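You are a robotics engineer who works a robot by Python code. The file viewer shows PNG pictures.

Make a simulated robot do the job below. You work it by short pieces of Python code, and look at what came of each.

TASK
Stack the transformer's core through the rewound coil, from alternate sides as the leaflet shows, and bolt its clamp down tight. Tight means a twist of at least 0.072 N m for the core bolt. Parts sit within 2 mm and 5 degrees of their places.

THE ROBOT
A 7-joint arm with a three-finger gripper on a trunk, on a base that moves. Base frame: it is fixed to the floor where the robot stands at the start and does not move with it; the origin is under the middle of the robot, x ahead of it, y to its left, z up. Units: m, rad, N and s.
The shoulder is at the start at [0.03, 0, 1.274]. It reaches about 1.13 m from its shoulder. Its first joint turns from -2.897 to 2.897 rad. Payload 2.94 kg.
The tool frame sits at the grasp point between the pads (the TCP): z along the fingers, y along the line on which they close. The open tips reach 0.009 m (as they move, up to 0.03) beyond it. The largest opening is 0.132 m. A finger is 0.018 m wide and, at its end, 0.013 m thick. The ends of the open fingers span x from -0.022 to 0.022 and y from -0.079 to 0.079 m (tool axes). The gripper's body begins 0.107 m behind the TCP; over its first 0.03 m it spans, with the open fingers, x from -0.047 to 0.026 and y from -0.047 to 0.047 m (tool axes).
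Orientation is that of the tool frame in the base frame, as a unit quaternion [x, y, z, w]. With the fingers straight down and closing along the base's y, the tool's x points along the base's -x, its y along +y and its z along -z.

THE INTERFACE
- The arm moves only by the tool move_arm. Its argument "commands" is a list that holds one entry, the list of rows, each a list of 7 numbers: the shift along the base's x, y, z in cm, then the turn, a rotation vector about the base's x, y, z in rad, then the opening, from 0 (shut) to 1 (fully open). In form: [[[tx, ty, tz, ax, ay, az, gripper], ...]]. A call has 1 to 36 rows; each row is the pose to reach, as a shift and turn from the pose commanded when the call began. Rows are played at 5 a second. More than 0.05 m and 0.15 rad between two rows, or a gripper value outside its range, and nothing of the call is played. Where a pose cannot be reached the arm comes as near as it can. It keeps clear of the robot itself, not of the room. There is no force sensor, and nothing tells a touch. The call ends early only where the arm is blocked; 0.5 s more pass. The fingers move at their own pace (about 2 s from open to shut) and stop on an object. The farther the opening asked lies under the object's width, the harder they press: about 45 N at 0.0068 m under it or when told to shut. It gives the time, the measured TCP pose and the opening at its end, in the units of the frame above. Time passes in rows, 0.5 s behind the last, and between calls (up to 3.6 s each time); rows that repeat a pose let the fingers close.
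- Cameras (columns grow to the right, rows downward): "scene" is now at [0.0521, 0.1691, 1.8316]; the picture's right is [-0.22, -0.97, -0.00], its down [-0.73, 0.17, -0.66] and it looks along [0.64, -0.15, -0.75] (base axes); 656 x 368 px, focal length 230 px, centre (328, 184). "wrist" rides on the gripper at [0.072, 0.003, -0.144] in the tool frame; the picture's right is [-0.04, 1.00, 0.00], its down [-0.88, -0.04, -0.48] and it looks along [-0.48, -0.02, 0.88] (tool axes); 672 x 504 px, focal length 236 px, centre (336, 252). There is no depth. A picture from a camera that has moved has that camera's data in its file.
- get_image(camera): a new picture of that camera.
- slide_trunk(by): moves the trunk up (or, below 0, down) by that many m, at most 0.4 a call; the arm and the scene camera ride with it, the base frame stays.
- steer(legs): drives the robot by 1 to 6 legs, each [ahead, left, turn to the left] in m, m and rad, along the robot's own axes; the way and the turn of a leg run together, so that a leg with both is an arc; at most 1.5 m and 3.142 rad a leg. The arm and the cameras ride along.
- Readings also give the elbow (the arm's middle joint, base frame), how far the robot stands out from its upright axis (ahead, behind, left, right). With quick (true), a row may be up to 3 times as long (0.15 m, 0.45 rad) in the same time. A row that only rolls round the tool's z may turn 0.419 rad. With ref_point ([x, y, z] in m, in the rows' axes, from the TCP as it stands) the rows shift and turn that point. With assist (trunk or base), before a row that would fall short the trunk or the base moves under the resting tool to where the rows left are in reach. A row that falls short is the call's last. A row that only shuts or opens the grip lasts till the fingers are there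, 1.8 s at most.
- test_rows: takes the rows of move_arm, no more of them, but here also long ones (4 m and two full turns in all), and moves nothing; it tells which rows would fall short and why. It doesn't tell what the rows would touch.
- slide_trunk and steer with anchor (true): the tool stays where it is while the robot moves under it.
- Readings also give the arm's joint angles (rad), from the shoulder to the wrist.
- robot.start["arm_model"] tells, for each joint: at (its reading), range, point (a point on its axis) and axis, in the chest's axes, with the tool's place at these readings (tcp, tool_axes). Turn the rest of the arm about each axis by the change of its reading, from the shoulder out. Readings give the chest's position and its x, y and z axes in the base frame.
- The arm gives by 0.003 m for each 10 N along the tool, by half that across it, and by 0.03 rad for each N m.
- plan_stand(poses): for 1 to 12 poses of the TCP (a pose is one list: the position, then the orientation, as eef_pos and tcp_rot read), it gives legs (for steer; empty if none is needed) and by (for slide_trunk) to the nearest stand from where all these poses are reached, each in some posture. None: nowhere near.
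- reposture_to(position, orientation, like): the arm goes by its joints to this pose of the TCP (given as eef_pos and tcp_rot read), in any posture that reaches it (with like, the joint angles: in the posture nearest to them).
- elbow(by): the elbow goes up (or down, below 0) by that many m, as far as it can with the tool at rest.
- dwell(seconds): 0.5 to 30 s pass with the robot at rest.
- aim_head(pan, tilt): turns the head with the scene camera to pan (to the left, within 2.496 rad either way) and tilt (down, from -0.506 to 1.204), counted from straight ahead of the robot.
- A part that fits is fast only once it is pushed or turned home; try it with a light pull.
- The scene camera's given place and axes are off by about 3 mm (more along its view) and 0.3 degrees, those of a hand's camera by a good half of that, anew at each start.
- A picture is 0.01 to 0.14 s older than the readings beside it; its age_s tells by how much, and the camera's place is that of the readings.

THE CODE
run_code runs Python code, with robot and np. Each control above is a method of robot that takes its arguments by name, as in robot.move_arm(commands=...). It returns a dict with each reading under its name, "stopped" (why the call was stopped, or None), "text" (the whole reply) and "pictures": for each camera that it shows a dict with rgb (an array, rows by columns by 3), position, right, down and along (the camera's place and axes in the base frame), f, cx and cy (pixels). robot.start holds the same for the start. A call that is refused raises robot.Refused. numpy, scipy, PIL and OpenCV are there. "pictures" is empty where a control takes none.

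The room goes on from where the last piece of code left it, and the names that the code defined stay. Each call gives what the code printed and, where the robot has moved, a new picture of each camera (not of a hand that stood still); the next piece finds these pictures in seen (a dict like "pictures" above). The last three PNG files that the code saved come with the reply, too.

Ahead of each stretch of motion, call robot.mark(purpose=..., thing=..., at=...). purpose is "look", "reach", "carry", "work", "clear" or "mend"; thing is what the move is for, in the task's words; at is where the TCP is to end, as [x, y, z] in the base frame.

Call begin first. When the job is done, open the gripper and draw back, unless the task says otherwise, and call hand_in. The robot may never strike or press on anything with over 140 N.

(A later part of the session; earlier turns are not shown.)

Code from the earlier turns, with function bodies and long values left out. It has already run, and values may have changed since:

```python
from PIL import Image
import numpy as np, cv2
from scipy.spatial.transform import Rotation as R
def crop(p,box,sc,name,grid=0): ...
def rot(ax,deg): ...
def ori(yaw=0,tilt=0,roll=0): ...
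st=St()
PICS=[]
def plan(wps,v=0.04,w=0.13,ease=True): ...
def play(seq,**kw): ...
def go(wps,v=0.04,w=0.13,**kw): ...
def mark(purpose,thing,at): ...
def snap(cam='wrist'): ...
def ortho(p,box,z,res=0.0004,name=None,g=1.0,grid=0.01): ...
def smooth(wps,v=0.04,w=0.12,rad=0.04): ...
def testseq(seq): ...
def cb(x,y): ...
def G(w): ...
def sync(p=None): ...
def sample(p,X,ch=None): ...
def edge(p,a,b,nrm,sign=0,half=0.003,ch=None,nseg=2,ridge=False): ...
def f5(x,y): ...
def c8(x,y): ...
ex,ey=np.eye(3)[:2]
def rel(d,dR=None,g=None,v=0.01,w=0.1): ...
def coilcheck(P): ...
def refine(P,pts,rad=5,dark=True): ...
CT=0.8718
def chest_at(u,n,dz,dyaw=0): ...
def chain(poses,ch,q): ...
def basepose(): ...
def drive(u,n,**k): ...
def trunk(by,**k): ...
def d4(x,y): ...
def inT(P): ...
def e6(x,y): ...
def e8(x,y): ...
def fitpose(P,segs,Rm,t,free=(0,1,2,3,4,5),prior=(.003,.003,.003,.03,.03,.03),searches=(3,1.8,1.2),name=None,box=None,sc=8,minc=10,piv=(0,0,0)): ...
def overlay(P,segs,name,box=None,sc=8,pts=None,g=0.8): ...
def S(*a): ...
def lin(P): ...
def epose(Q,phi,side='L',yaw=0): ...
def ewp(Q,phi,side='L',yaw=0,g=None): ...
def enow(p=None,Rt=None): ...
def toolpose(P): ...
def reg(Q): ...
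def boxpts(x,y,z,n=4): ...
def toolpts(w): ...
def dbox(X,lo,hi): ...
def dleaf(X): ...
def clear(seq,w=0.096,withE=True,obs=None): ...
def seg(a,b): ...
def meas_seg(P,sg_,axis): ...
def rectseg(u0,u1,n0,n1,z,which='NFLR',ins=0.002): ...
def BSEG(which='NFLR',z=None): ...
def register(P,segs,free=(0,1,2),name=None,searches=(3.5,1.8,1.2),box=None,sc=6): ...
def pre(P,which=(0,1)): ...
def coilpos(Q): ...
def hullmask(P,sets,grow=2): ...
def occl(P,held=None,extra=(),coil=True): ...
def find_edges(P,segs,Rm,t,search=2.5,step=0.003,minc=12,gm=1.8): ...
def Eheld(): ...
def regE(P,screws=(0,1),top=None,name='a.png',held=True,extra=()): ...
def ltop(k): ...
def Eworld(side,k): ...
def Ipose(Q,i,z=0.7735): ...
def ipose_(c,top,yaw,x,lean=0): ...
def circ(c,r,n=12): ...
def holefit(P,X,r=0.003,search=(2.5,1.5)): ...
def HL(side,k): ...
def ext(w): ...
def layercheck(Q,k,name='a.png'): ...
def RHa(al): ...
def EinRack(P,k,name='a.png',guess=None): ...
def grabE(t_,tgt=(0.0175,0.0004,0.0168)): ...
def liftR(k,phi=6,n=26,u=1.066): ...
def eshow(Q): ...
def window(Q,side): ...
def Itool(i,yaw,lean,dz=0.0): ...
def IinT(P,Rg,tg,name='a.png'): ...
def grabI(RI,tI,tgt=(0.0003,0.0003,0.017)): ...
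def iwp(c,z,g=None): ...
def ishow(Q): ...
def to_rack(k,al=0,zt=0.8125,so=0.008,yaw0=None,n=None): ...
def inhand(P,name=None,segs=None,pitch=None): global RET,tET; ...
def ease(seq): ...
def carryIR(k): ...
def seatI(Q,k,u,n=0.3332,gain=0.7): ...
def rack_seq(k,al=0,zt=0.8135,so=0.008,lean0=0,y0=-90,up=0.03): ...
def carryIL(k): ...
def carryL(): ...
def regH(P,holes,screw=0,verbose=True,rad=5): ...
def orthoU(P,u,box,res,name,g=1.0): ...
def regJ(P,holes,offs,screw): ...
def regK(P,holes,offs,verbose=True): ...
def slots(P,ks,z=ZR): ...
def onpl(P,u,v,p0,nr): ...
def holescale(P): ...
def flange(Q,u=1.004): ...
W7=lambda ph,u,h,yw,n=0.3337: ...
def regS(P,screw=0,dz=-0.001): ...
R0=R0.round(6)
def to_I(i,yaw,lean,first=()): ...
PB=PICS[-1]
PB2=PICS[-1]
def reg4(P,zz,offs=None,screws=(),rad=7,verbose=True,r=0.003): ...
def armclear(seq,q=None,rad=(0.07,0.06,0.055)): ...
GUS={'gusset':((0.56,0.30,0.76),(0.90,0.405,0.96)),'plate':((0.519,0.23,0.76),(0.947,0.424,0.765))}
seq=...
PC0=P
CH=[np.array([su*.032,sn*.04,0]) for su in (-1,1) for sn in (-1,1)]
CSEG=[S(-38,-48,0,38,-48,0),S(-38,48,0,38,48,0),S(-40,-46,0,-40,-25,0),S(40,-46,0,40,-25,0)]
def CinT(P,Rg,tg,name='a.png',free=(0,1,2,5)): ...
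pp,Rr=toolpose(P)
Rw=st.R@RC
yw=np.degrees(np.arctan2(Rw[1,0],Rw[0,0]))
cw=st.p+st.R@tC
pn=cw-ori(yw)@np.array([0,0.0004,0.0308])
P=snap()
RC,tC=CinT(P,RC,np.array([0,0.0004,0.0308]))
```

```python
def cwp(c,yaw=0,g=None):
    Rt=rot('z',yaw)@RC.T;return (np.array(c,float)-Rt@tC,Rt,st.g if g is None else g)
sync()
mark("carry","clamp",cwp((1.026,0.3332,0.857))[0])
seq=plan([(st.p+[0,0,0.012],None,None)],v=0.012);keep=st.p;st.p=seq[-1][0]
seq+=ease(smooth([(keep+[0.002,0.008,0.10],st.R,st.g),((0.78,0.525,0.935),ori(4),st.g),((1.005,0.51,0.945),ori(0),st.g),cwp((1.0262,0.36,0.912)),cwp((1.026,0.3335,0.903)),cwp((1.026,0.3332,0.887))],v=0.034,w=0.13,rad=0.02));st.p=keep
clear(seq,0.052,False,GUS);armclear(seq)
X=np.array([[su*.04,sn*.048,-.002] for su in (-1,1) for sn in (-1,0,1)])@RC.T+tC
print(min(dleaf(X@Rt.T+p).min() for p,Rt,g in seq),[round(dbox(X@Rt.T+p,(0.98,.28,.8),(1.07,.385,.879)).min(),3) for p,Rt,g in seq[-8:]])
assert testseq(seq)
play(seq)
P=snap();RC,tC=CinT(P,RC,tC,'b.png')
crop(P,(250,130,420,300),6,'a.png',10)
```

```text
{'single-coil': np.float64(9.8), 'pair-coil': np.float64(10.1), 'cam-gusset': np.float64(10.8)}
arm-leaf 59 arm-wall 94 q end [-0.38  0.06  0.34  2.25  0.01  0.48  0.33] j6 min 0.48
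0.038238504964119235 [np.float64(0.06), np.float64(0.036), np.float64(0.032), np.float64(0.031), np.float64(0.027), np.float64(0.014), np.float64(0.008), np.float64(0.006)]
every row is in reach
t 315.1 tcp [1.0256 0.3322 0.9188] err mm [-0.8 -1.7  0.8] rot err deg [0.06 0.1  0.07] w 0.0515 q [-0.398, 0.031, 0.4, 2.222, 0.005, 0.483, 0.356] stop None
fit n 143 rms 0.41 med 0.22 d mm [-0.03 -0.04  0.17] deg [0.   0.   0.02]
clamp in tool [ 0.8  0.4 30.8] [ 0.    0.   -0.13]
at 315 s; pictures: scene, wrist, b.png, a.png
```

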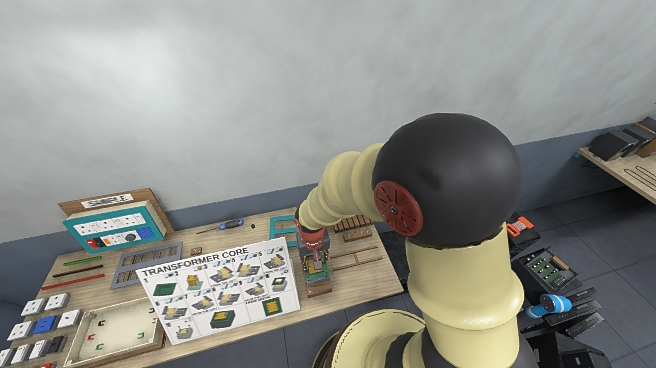

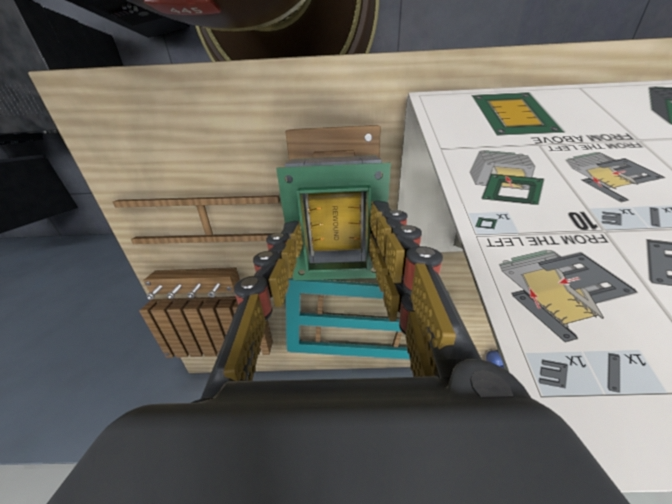

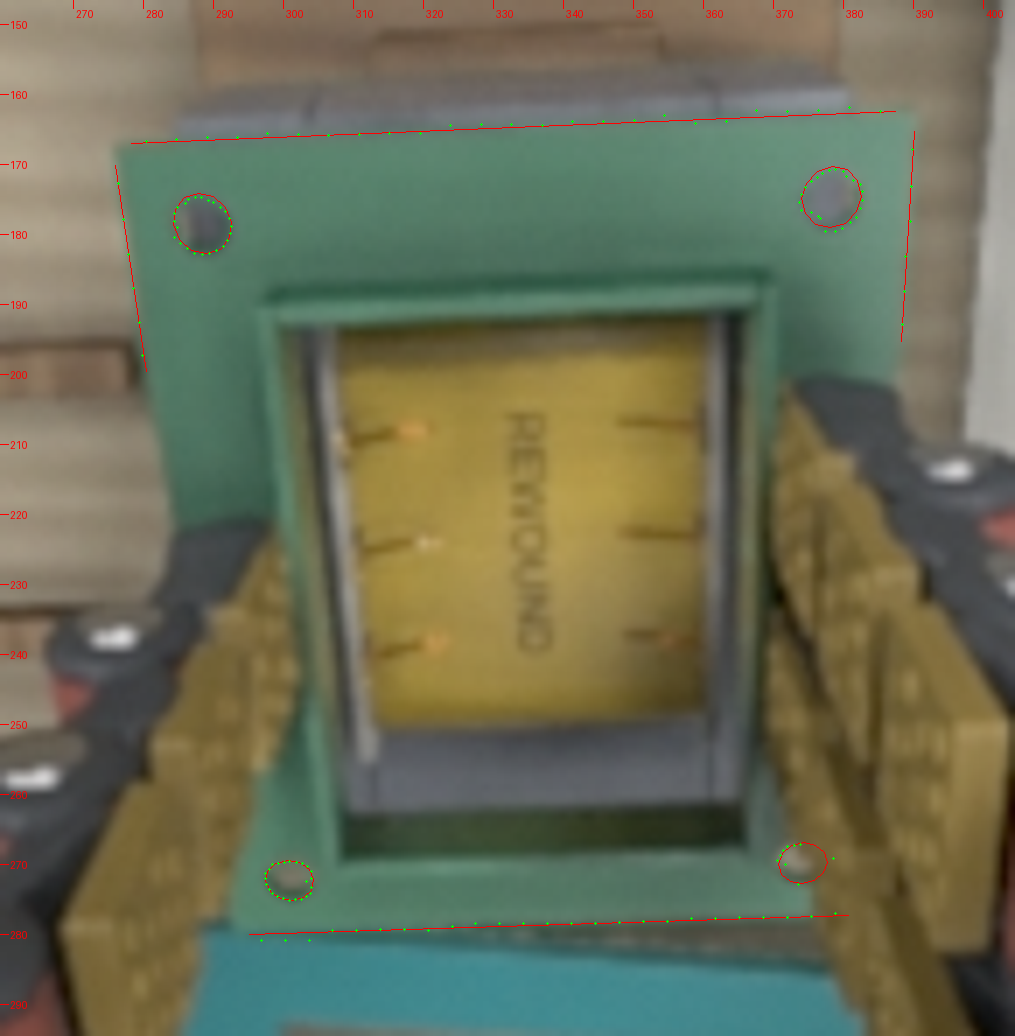

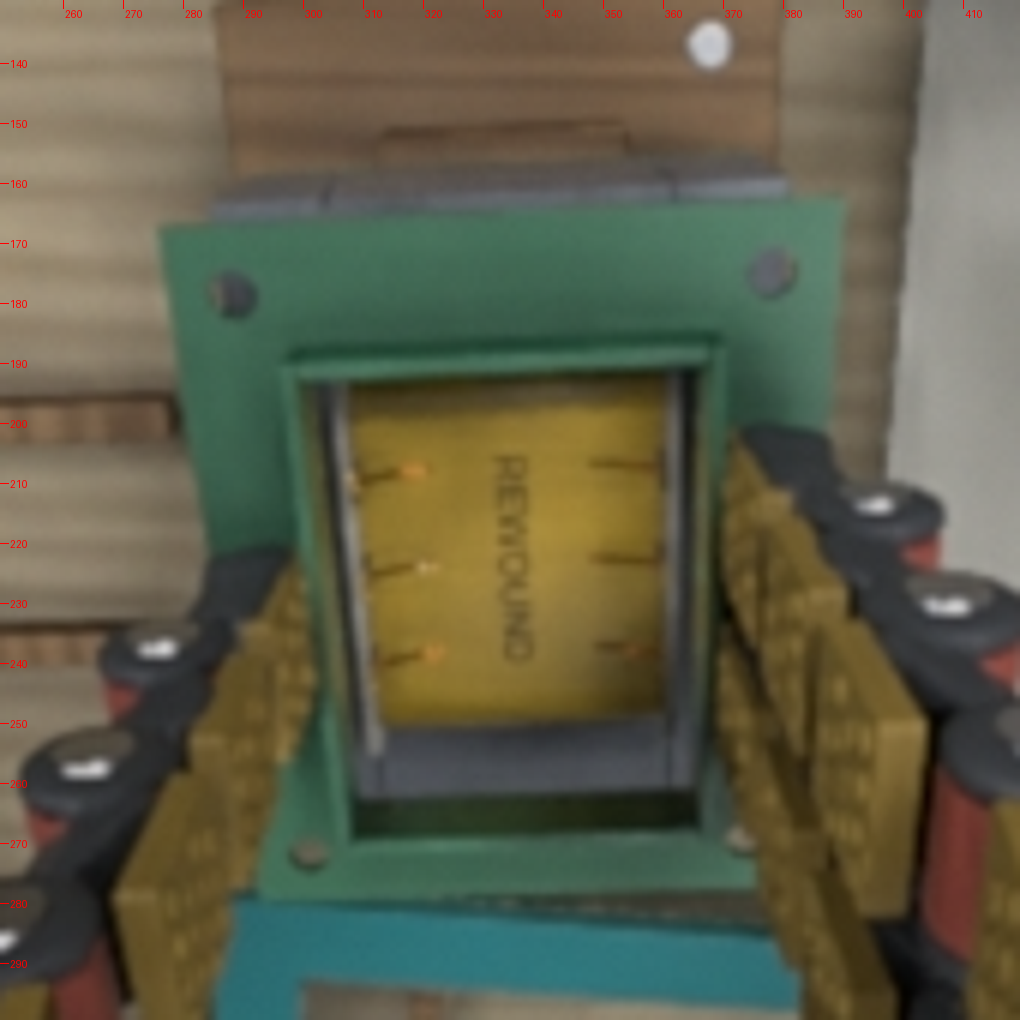

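```python
def cshow(Q):
    p,Rt=toolpose(Q);c=p+Rt@tC;print('clamp centre',c,'rot',np.degrees(R.from_matrix(Rt@RC).as_rotvec()).round(2));return c
def coilU(Q):
    out=[]
    for u in (1.0036,1.0488):
        e=edge(Q,[u,.316,CT],[u,.352,CT],ex,1,half=.002,ch=(0,0,1),nseg=3,ridge=True)+u;out.append(e)
    far=edge(Q,[1.012,.3625,.868],[1.04,.3625,.868],ey,-1,half=.004,ch=(1,0,-1),nseg=2)+.3625
    print('flanges',np.round(out,4),'mid',np.mean(out).round(4),'far',far.round(4));return np.mean(out)
Q=regS(P,0,-0.0005);print((Q['position']-P['position'])*1000);cshow(Q);coilU(Q)
e=edge(Q,[0.99,.2852,ltop(7)],[1.06,.2852,ltop(7)],ey,0,half=.003,nseg=4);print(e*1000)
Qr=reg4(PICS[-11] if False else [p for p in PICS if abs(p['tcp'][2]-0.8682)<0.0003 and abs(p['tcp'][0]-1.0233)<0.0005][-1],ltop(7),[(-.0002,0),(-.0002,0),(.0009,-.0001),(.0005,-.0003)],(0,));coilU(Qr)
```

```text
[ 0.6789 -0.8362 -0.4973]
clamp centre [1.0258 0.331  0.8871] rot [0.07 0.13 0.07]
flanges [[1.0036 1.0036 1.0034]
 [1.0488 1.0488 1.0488]] mid 1.0262 far [0.36 0.36]
[-0.3 -0.1 -0.1 -0.2]
reg4 [ 0.8 -1.   0.4] [-0.23  0.16 -0.37  0.21  0.16  0.13  0.2  -0.07  0.26 -0.49] tool [1.0257 0.3344 0.8688]
flanges [[1.0046 1.0045 1.0044]
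 [1.0501 1.05   1.0499]] mid 1.0272 far [0.3606 0.3607]
at 315 s; pictures: none, as the robot has not moved
```

```python
reg(Q)
play(plan([cwp((1.0261,0.3327,0.8835)),cwp((1.0261,0.3327,0.8765))],v=0.004))
P=snap();Q=regS(P,0,-0.0005);cshow(Q);coilU(Q)
e=edge(Q,[0.99,.2852,ltop(7)],[1.06,.2852,ltop(7)],ey,0,half=.003,nseg=4);print(e*1000)
crop(P,(250,130,420,300),6,'a.png',10)
```

```text
t 316.1 tcp [1.0251 0.335  0.9057] err mm [-1.4  1.6 -1.6] rot err deg [0.11 0.2  0.19] w 0.0515 q [-0.396, 0.052, 0.414, 2.211, 0.005, 0.457, 0.354] stop None
clamp centre [1.0258 0.3338 0.8763] rot [0.09 0.24 0.13]
flanges [[1.0038 1.0038 1.0038]
 [1.0489 1.0488 1.0488]] mid 1.0263 far [0.3602 0.3604]
[-0.2 -0.1  0.1  0.2]
at 316 s; pictures: scene, wrist, a.png
```

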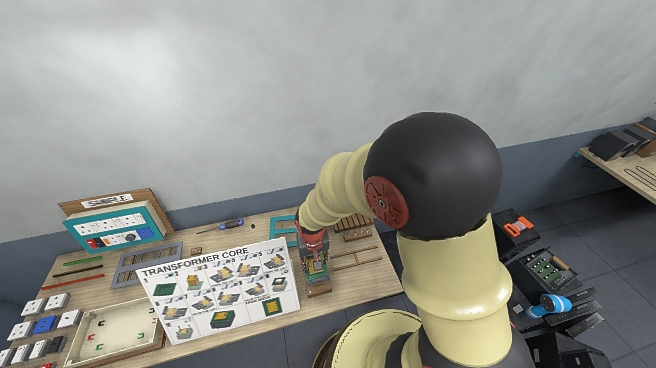

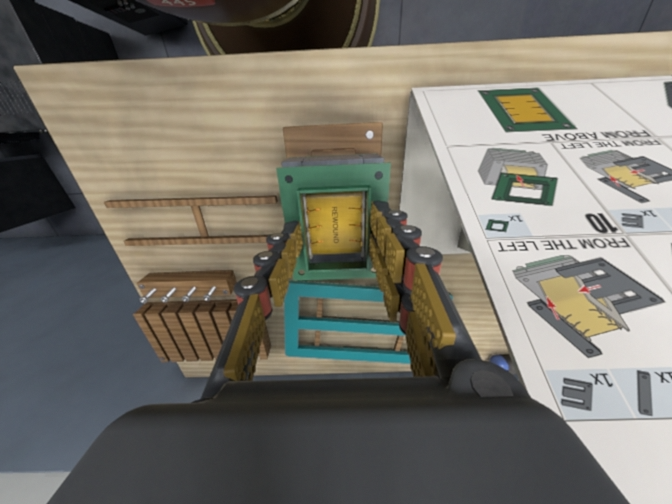

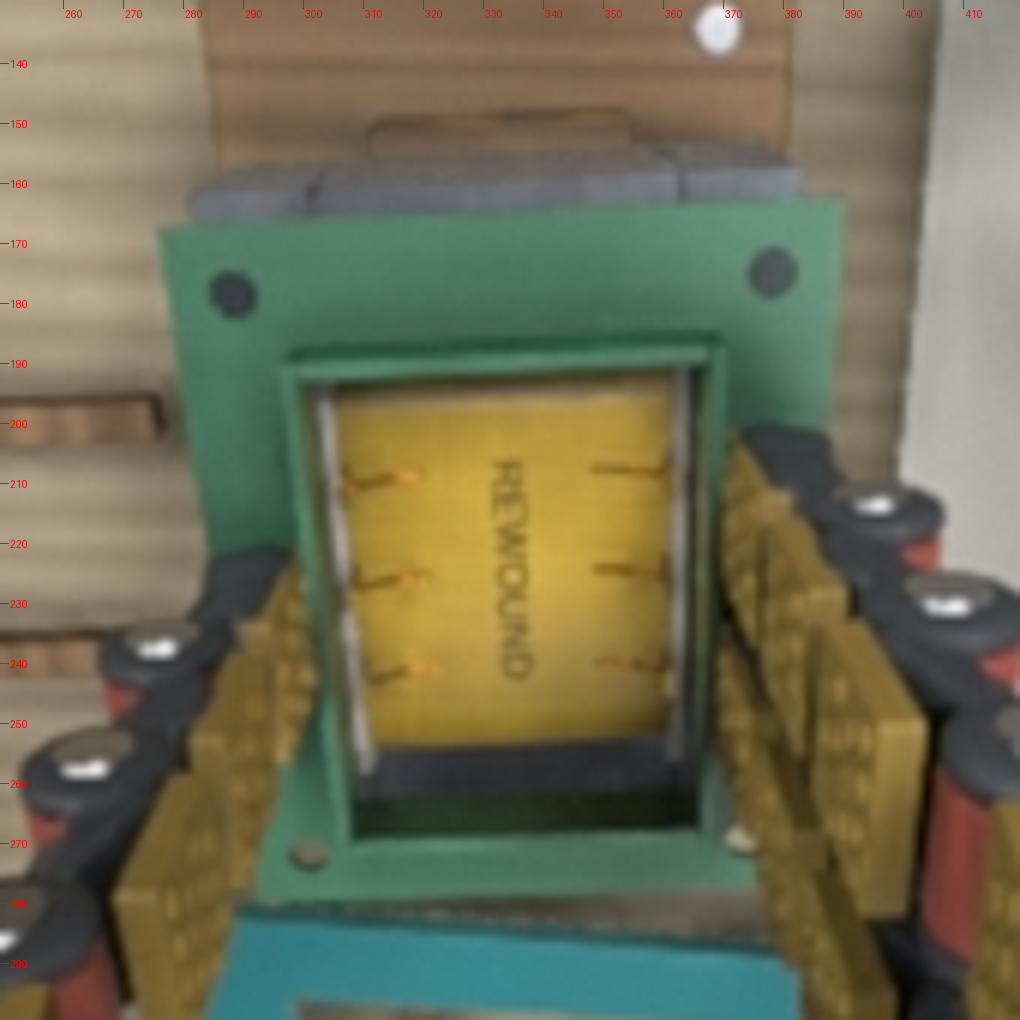

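```python
reg(Q)
play(plan([cwp((1.0262,0.3334,0.8752)),cwp((1.0262,0.3334,0.869))],v=0.0025))
P=snap();Q=regS(P,0,-0.0005);cshow(Q);coilU(Q)
e=edge(Q,[0.99,.2852,ltop(7)],[1.06,.2852,ltop(7)],ey,0,half=.003,nseg=4);print(e*1000)
CinT(P,RC,tC,'b.png')
crop(P,(250,130,420,300),6,'a.png',10)
```

```text
t 317.3 tcp [1.0255 0.3344 0.9007] err mm [-1.1  0.3  0.9] rot err deg [-0.07 -0.36 -0.33] w 0.0515 q [-0.4, 0.063, 0.421, 2.21, -0.012, 0.449, 0.382] stop None
clamp centre [1.0271 0.3324 0.8707] rot [-0.13 -0.25 -0.43]
flanges [[1.004  1.0042 1.0041]
 [1.0494 1.0493 1.0495]] mid 1.0268 far [0.3606 0.3606]
[1.9 1.7 1.6 1.5]
fit n 132 rms 0.30 med 0.18 d mm [ 0.04  0.14 -0.23] deg [ 0.    0.   -0.05]
clamp in tool [ 0.6  0.4 31.1] [ 0.    0.   -0.19]
at 317 s; pictures: scene, wrist, b.png, a.png
```

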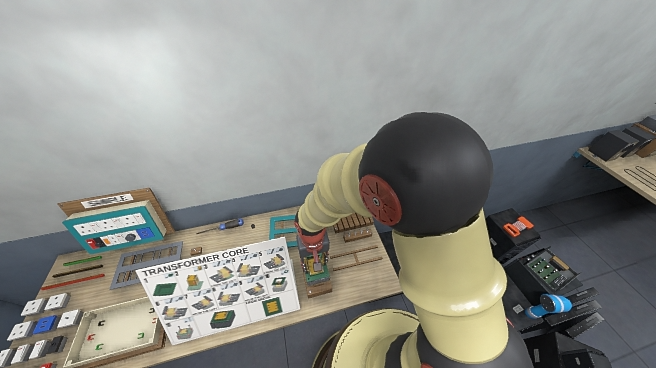

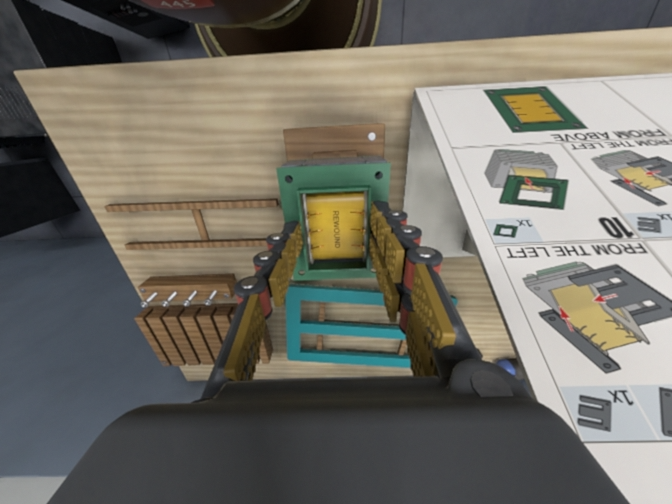

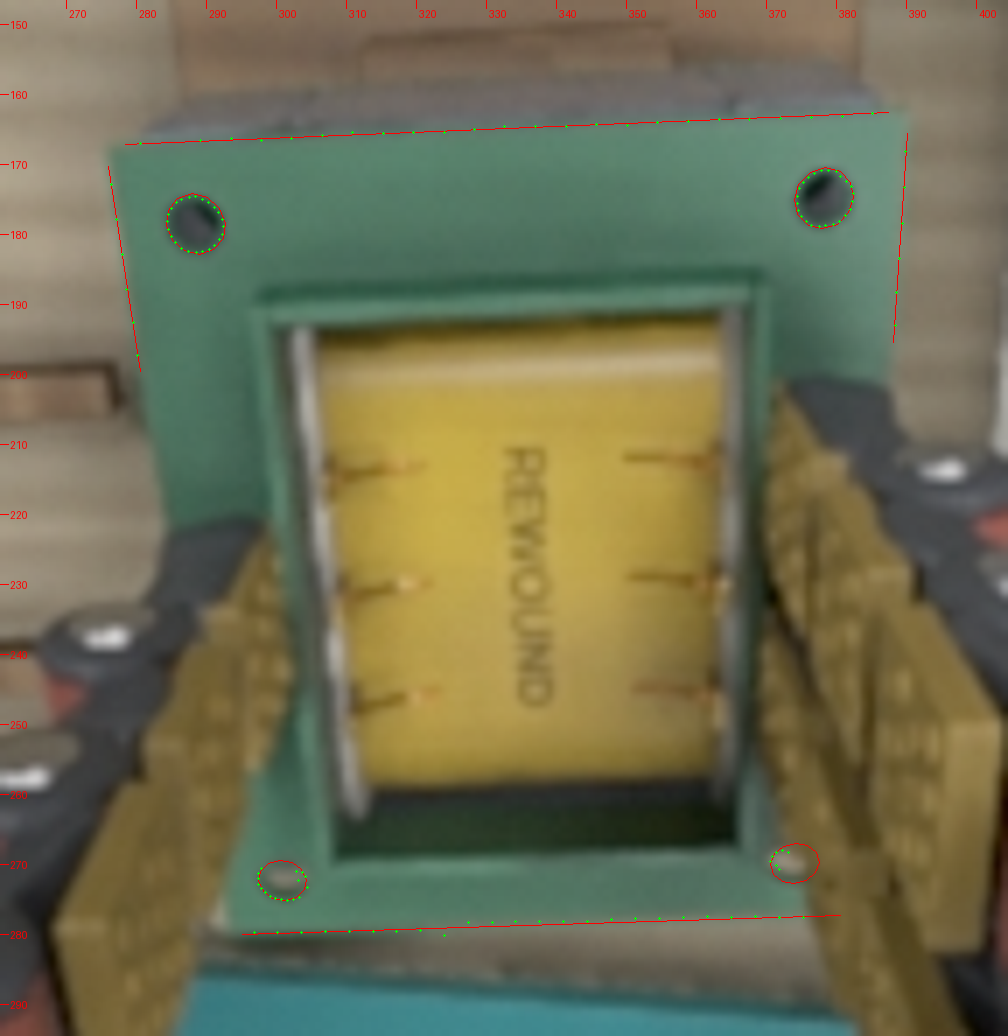

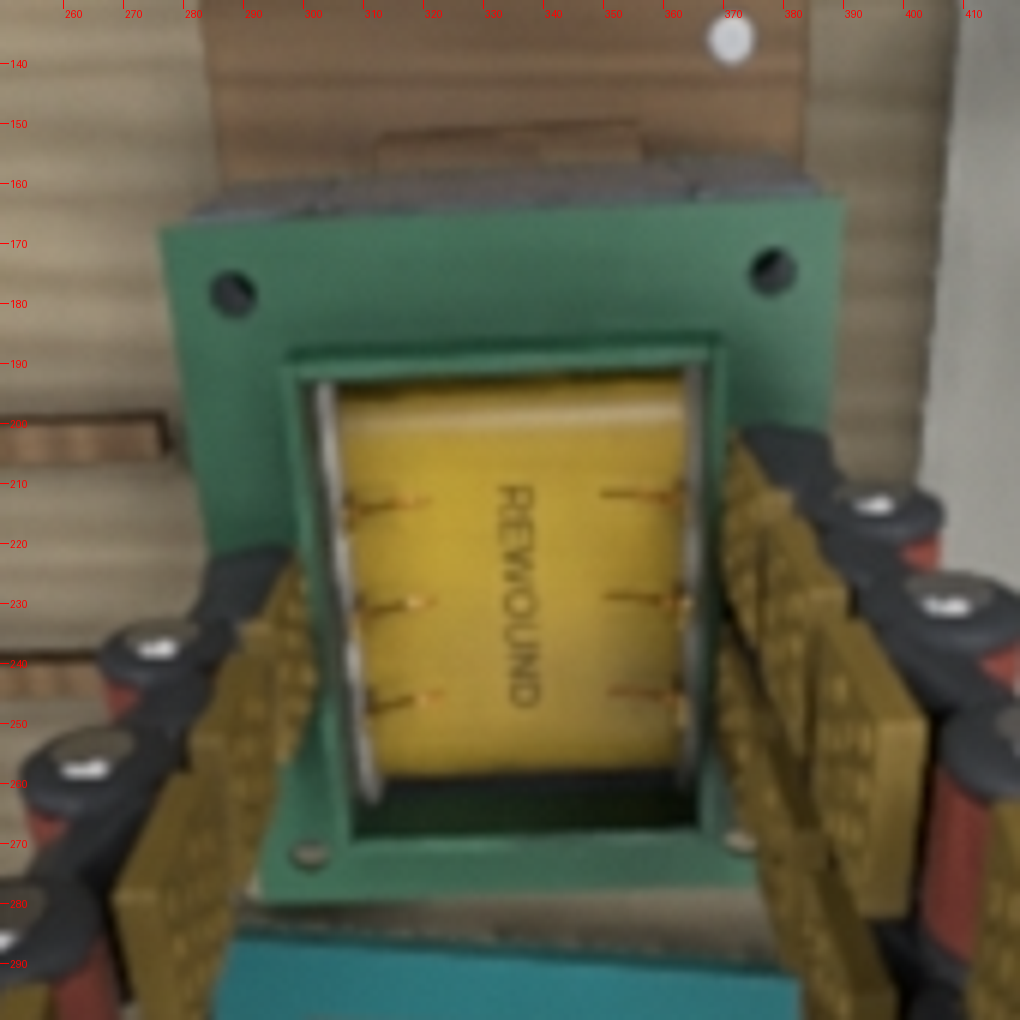

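```python
reg(Q)
play(plan([cwp((1.0266,0.3331,0.8665)),cwp((1.0265,0.3331,0.8605))],v=0.0035))
P=snap();Q=regS(P,0,-0.0005);cshow(Q);coilU(Q)
CinT(P,RC,tC,'b.png')
crop(P,(250,130,420,300),6,'a.png',10)
```

```text
t 318.4 tcp [1.0268 0.3343 0.89  ] err mm [-0.2  0.4 -1.3] rot err deg [-0.1   0.06  0.09] w 0.0515 q [-0.396, 0.08, 0.436, 2.204, 0.002, 0.419, 0.358] stop None
clamp centre [1.0264 0.3327 0.8598] rot [ 0.02 -0.04  0.19]
flanges [[1.0037 1.0037 1.0037]
 [1.049  1.049  1.049 ]] mid 1.0263 far [0.3606 0.3608]
fit n 147 rms 0.28 med 0.19 d mm [ 0.06  0.14 -0.49] deg [ 0.    0.   -0.01]
clamp in tool [ 0.6  0.4 31.3] [ 0.    0.   -0.14]
at 318 s; pictures: scene, wrist, b.png, a.png
```

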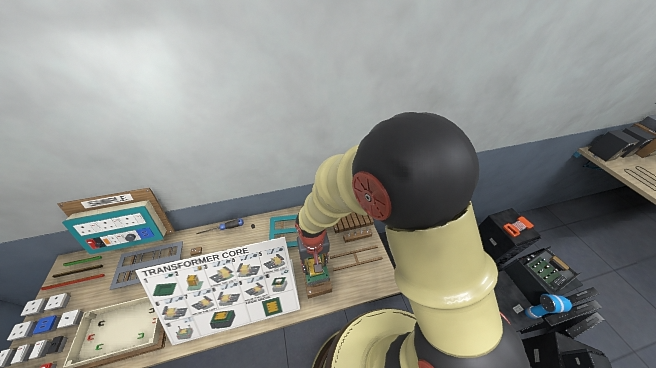

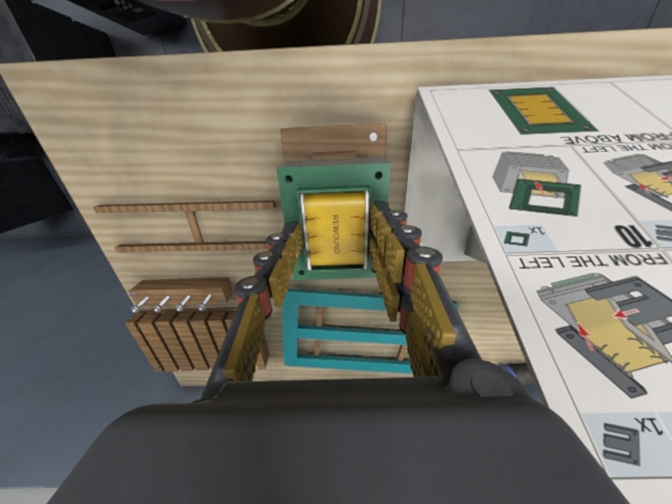

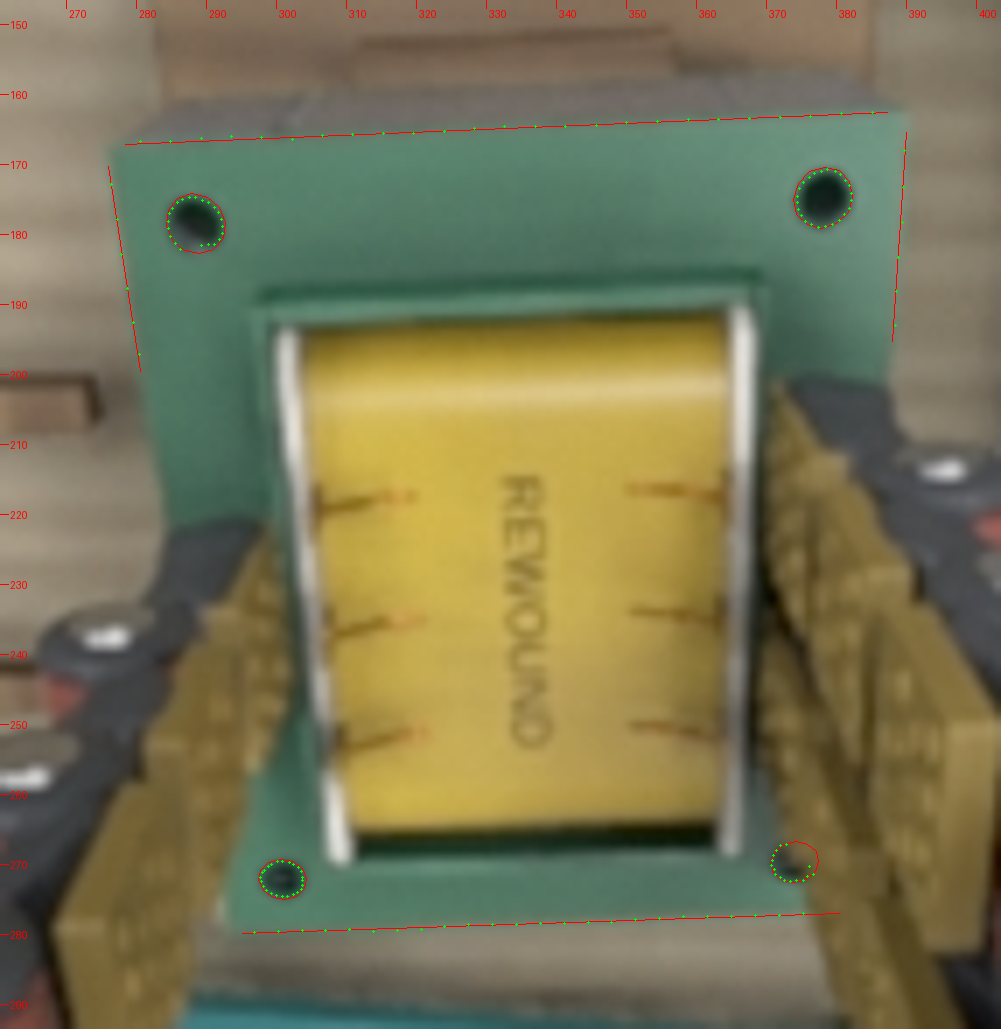

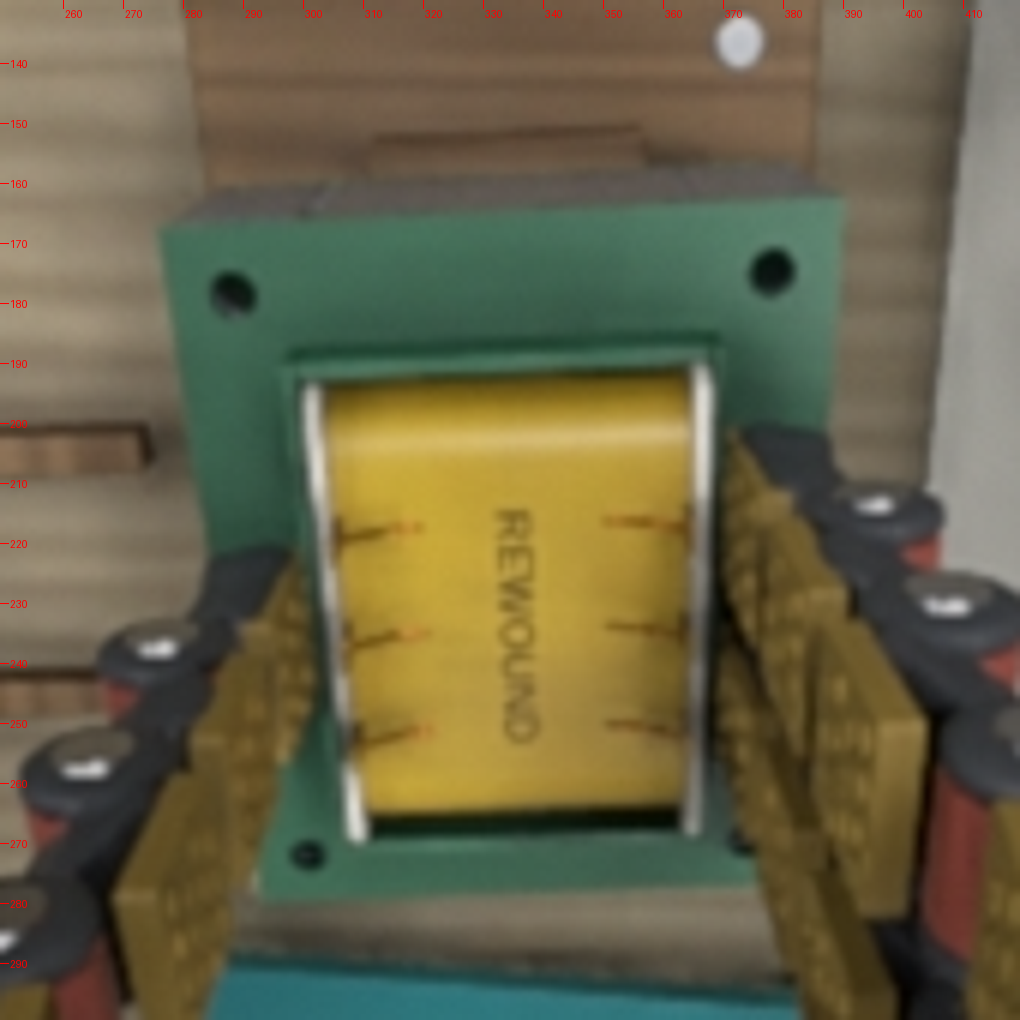

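```python
go([(st.p+[-0.0002,0.0003,-0.0038],None,None)],v=0.002)
P=snap();Q=regS(P,0,-0.0005);cshow(Q)
mark("clear","clamp",st.p+[0,0,0.03])
go([(None,None,G(0.062))])
P=snap();Q=regS(P,0,-0.0005);RC,tC=CinT(P,RC,tC,'b.png');cshow(Q)
PCL=P
crop(P,(250,130,420,300),6,'a.png',10)
```

```text
t 319.0 tcp [1.0257 0.3355 0.8886] err mm [-1.   1.4  1.1] rot err deg [ 0.15 -0.21  0.19] w 0.0515 q [-0.398, 0.086, 0.438, 2.201, -0.007, 0.414, 0.368] stop None
clamp centre [1.0265 0.3335 0.8586] rot [ 0.11 -0.16  0.18]
t 319.8 tcp [1.0259 0.3356 0.8871] err mm [-0.8  1.5 -0.4] rot err deg [ 0.09 -0.31  0.19] w 0.0623 q [-0.4, 0.087, 0.44, 2.201, -0.01, 0.41, 0.374] stop None
fit n 154 rms 0.41 med 0.21 d mm [0.13 0.15 1.51] deg [0.   0.   0.13]
clamp in tool [ 0.6  0.3 29.3] [ 0.  0. -0.]
clamp centre [1.0264 0.3335 0.8578] rot [ 0.03 -0.23  0.33]
at 320 s; pictures: scene, wrist, b.png, a.png
```

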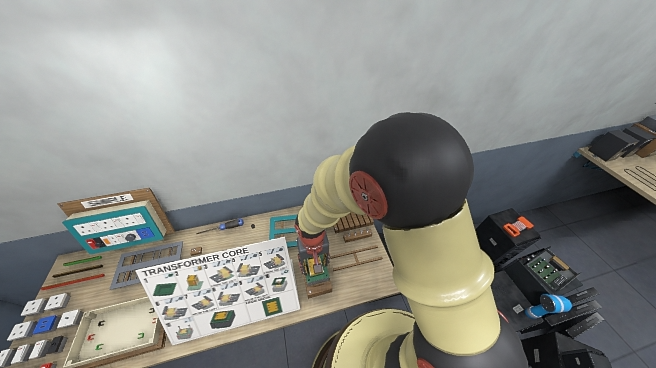

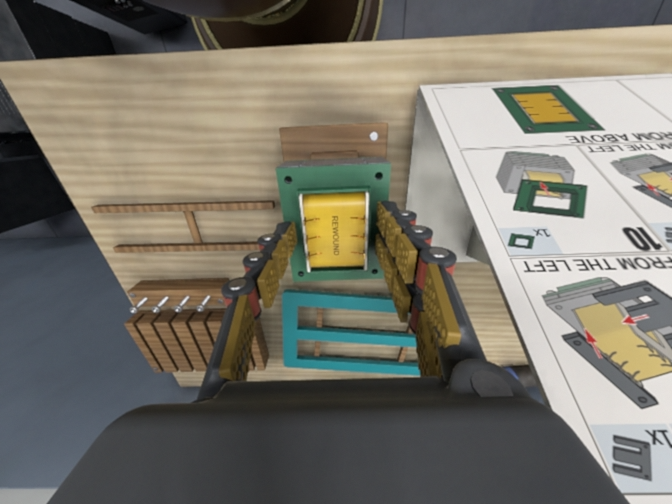

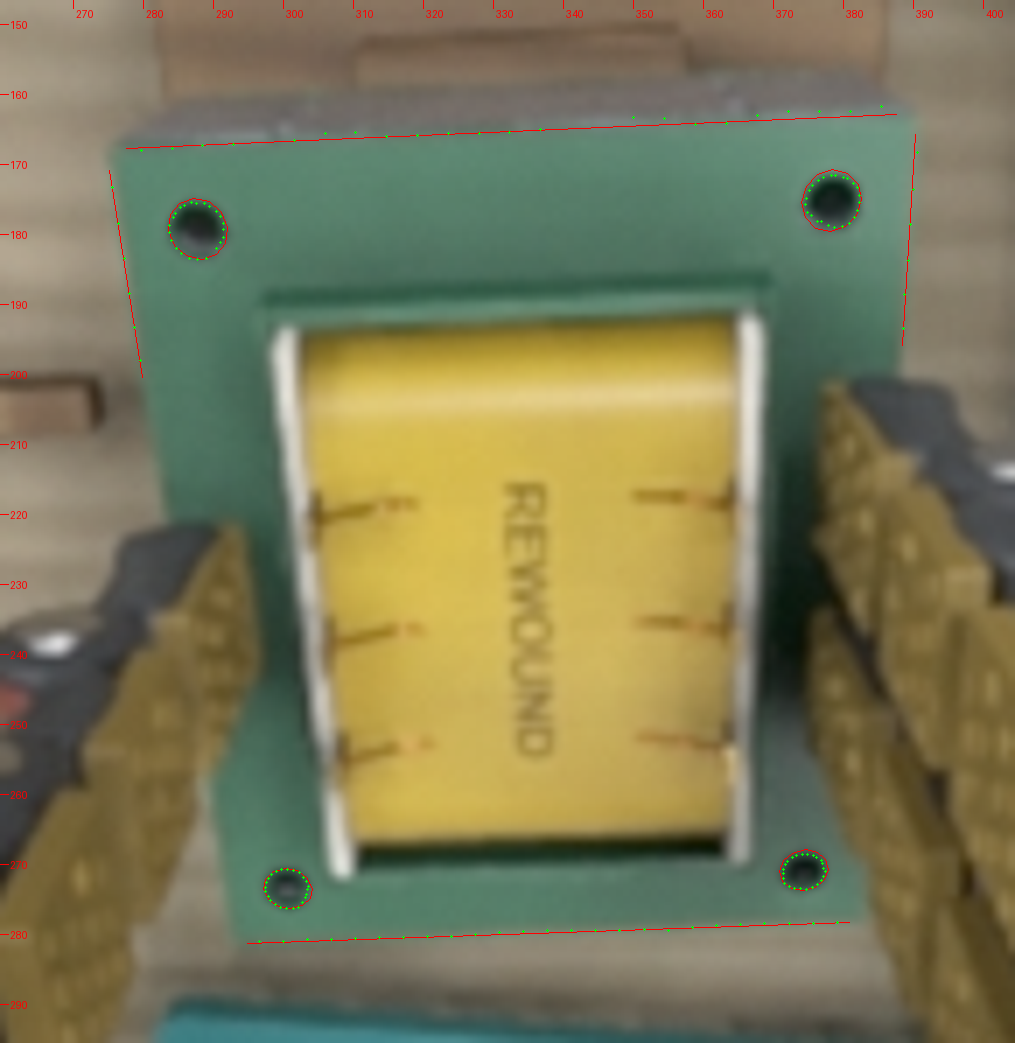

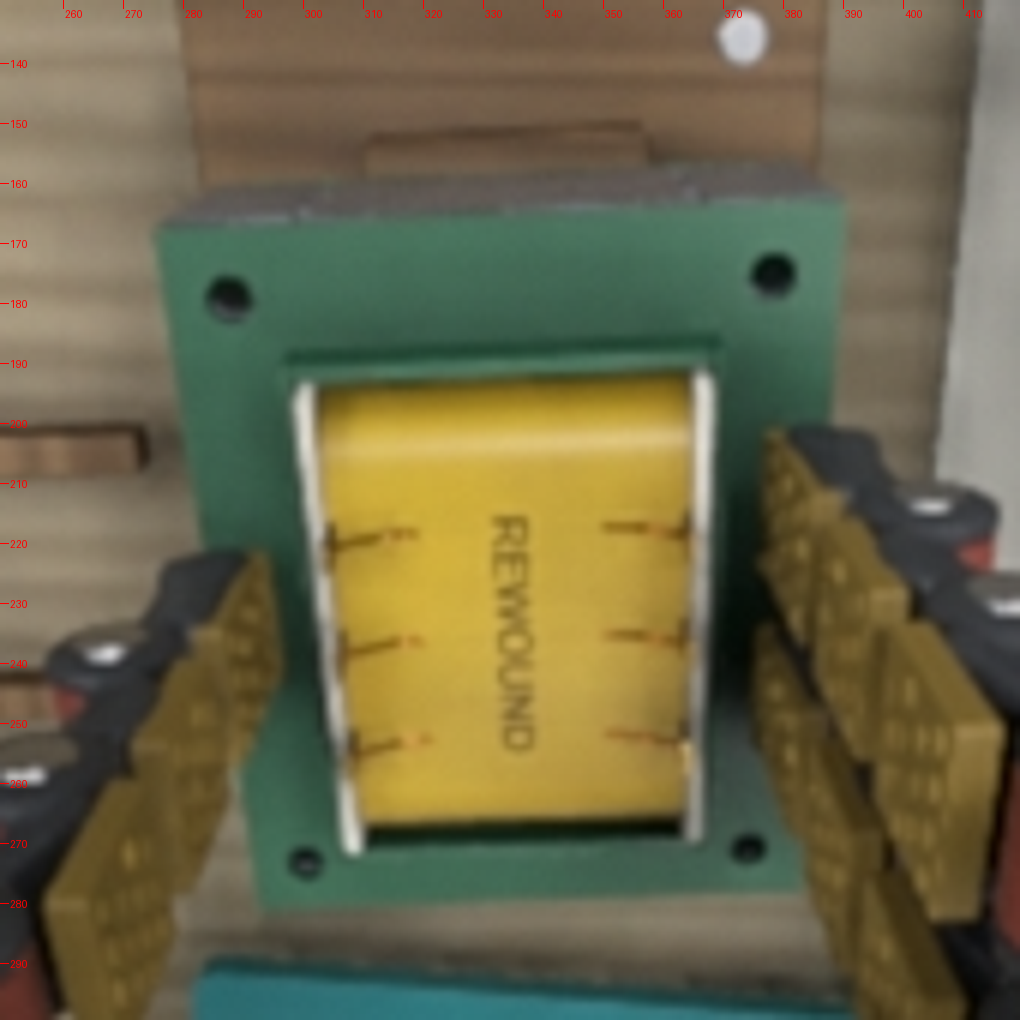

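```python
def mosaic(ims,name,cols=None):
    cols=cols or len(ims);w=max(i.size[0] for i in ims);h=max(i.size[1] for i in ims)
    m_=Image.new('RGB',(w*cols,h*((len(ims)+cols-1)//cols)))
    for k,im in enumerate(ims): m_.paste(im,((k%cols)*w,(k//cols)*h))
    m_.save(name)
ZC=0.8578
ims=[]
for su,sn in ((-1,1),(1,1),(-1,-1),(1,-1)):
    c=np.array([1.0264+su*.032,0.3335+sn*.04]);ims.append(ortho(Q,(c[0]-.011,c[1]-.011,c[0]+.011,c[1]+.011),ZC,0.00005,None,0.6,0.005))
mosaic(ims,'a.png',2)
ims=[ortho(p,(1.18,0.44,1.30,0.47),0.8065,0.0001,None,1.0,0.005) for p in (PB,PB2)]
mosaic(ims,'b.png',1)
```

```text
at 320 s; pictures: a.png, b.png
```

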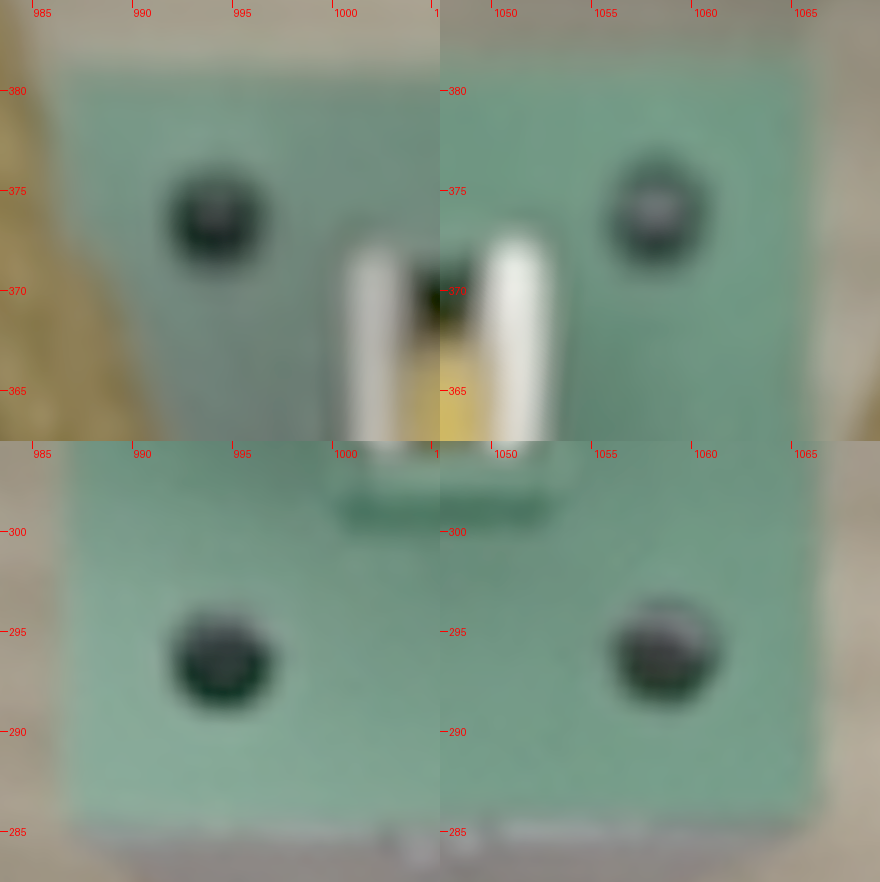

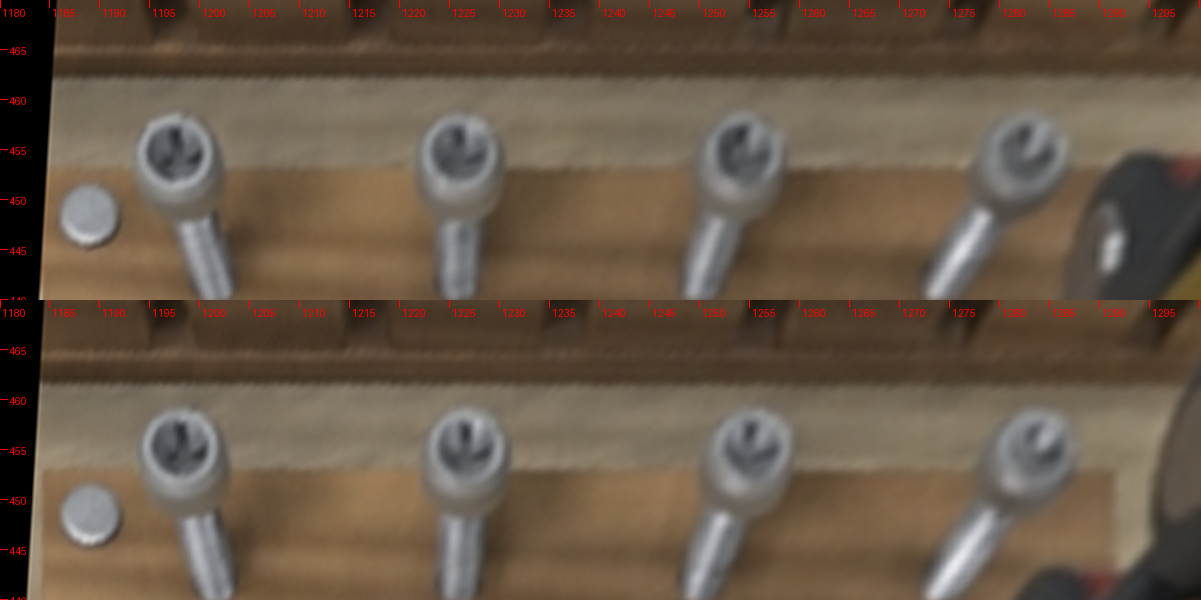

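```python
reg(Q)
mark("work","clamp",(1.026,0.3328,0.866))
seq=ease(smooth([(st.p+[0,0,0.008],ori(-3),G(0.106)),((1.026,0.3330,0.897),ori(-30),G(0.106)),((1.026,0.3328,0.892),ori(-90),G(0.106)),((1.026,0.3328,0.866),ori(-90),G(0.104))],v=0.012,w=0.13,rad=0.005))
seq=[(st.p+[0,0,0.003],st.R,G(0.106)),(st.p+[0,0,0.006],st.R,G(0.106))]+seq
clear(seq[3:],0.09,False,{'stack':((.985,.285,.8),(1.067,.382,ZC))})
assert testseq(seq)
play(seq)
P=snap();Q=reg4(P,ZC,[(.0003,.0005)]*4)
```

```text
{'single-coil': np.float64(5.4), 'single-stack': np.float64(-2.8), 'pair-leaf': np.float64(10.4), 'pair-coil': np.float64(6.1), 'pair-stack': np.float64(-4.2), 'cam-leaf': np.float64(18.8)}
every row is in reach
t 323.9 tcp [1.0239 0.3337 0.8637] err mm [-2.1  0.9 -2.3] rot err deg [ 0.28 -0.16 -0.2 ] w 0.1037 q [-0.401, 0.11, 0.49, 2.18, -0.014, 0.354, 1.958] stop None
reg4 [-0.8  0.3 -0.6] [ 0.27 -0.24  0.03 -0.01 -0.13  0.07 -0.22  0.23] tool [1.0262 0.3322 0.8652]
at 324 s; pictures: scene, wrist
```

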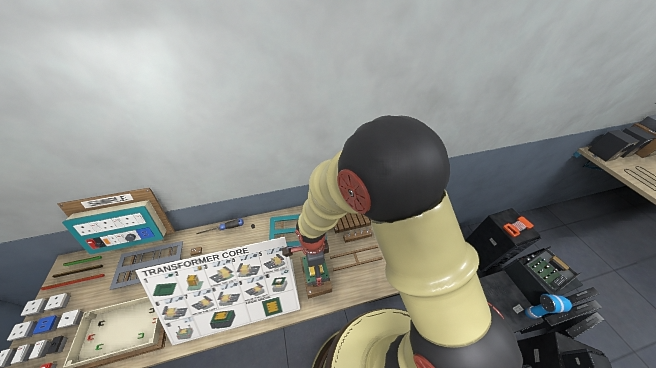

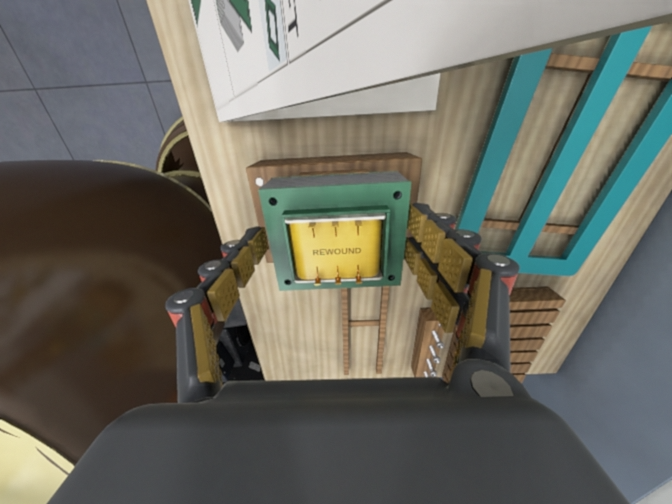

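```python
go([(st.p+[0,0.0003,-0.008],None,G(0.101))],v=0.004)
P=snap();Q=reg4(P,ZC,[(.0003,.0005)]*4)
go([(None,None,G(0.092))])
P=snap();Q=reg4(P,ZC,[(.0003,.0)]*4)
crop(P,(240,150,430,320),6,'a.png',10)
```

```text
t 325.0 tcp [1.024  0.3341 0.8574] err mm [-2.   1.  -0.6] rot err deg [ 0.13 -0.44 -0.2 ] w 0.101 q [-0.403, 0.124, 0.497, 2.173, -0.019, 0.344, 1.963] stop None
reg4 [ 0.2 -0.6 -0.3] [ 0.34 -0.38  0.17  0.12 -0.24 -0.11 -0.37  0.42] tool [1.026  0.3324 0.8587]
t 326.0 tcp [1.0239 0.3343 0.8571] err mm [-2.1  1.2 -0.9] rot err deg [ 0.17 -0.19 -0.2 ] w 0.096 q [-0.401, 0.124, 0.497, 2.173, -0.012, 0.34, 1.957] stop None
reg4 [-0.9 -0.2 -0.4] [ 0.13 -0.09 -0.11 -0.13  0.02  0.1  -0.04  0.16] tool [1.0258 0.3325 0.8585]
at 326 s; pictures: scene, wrist, a.png
```

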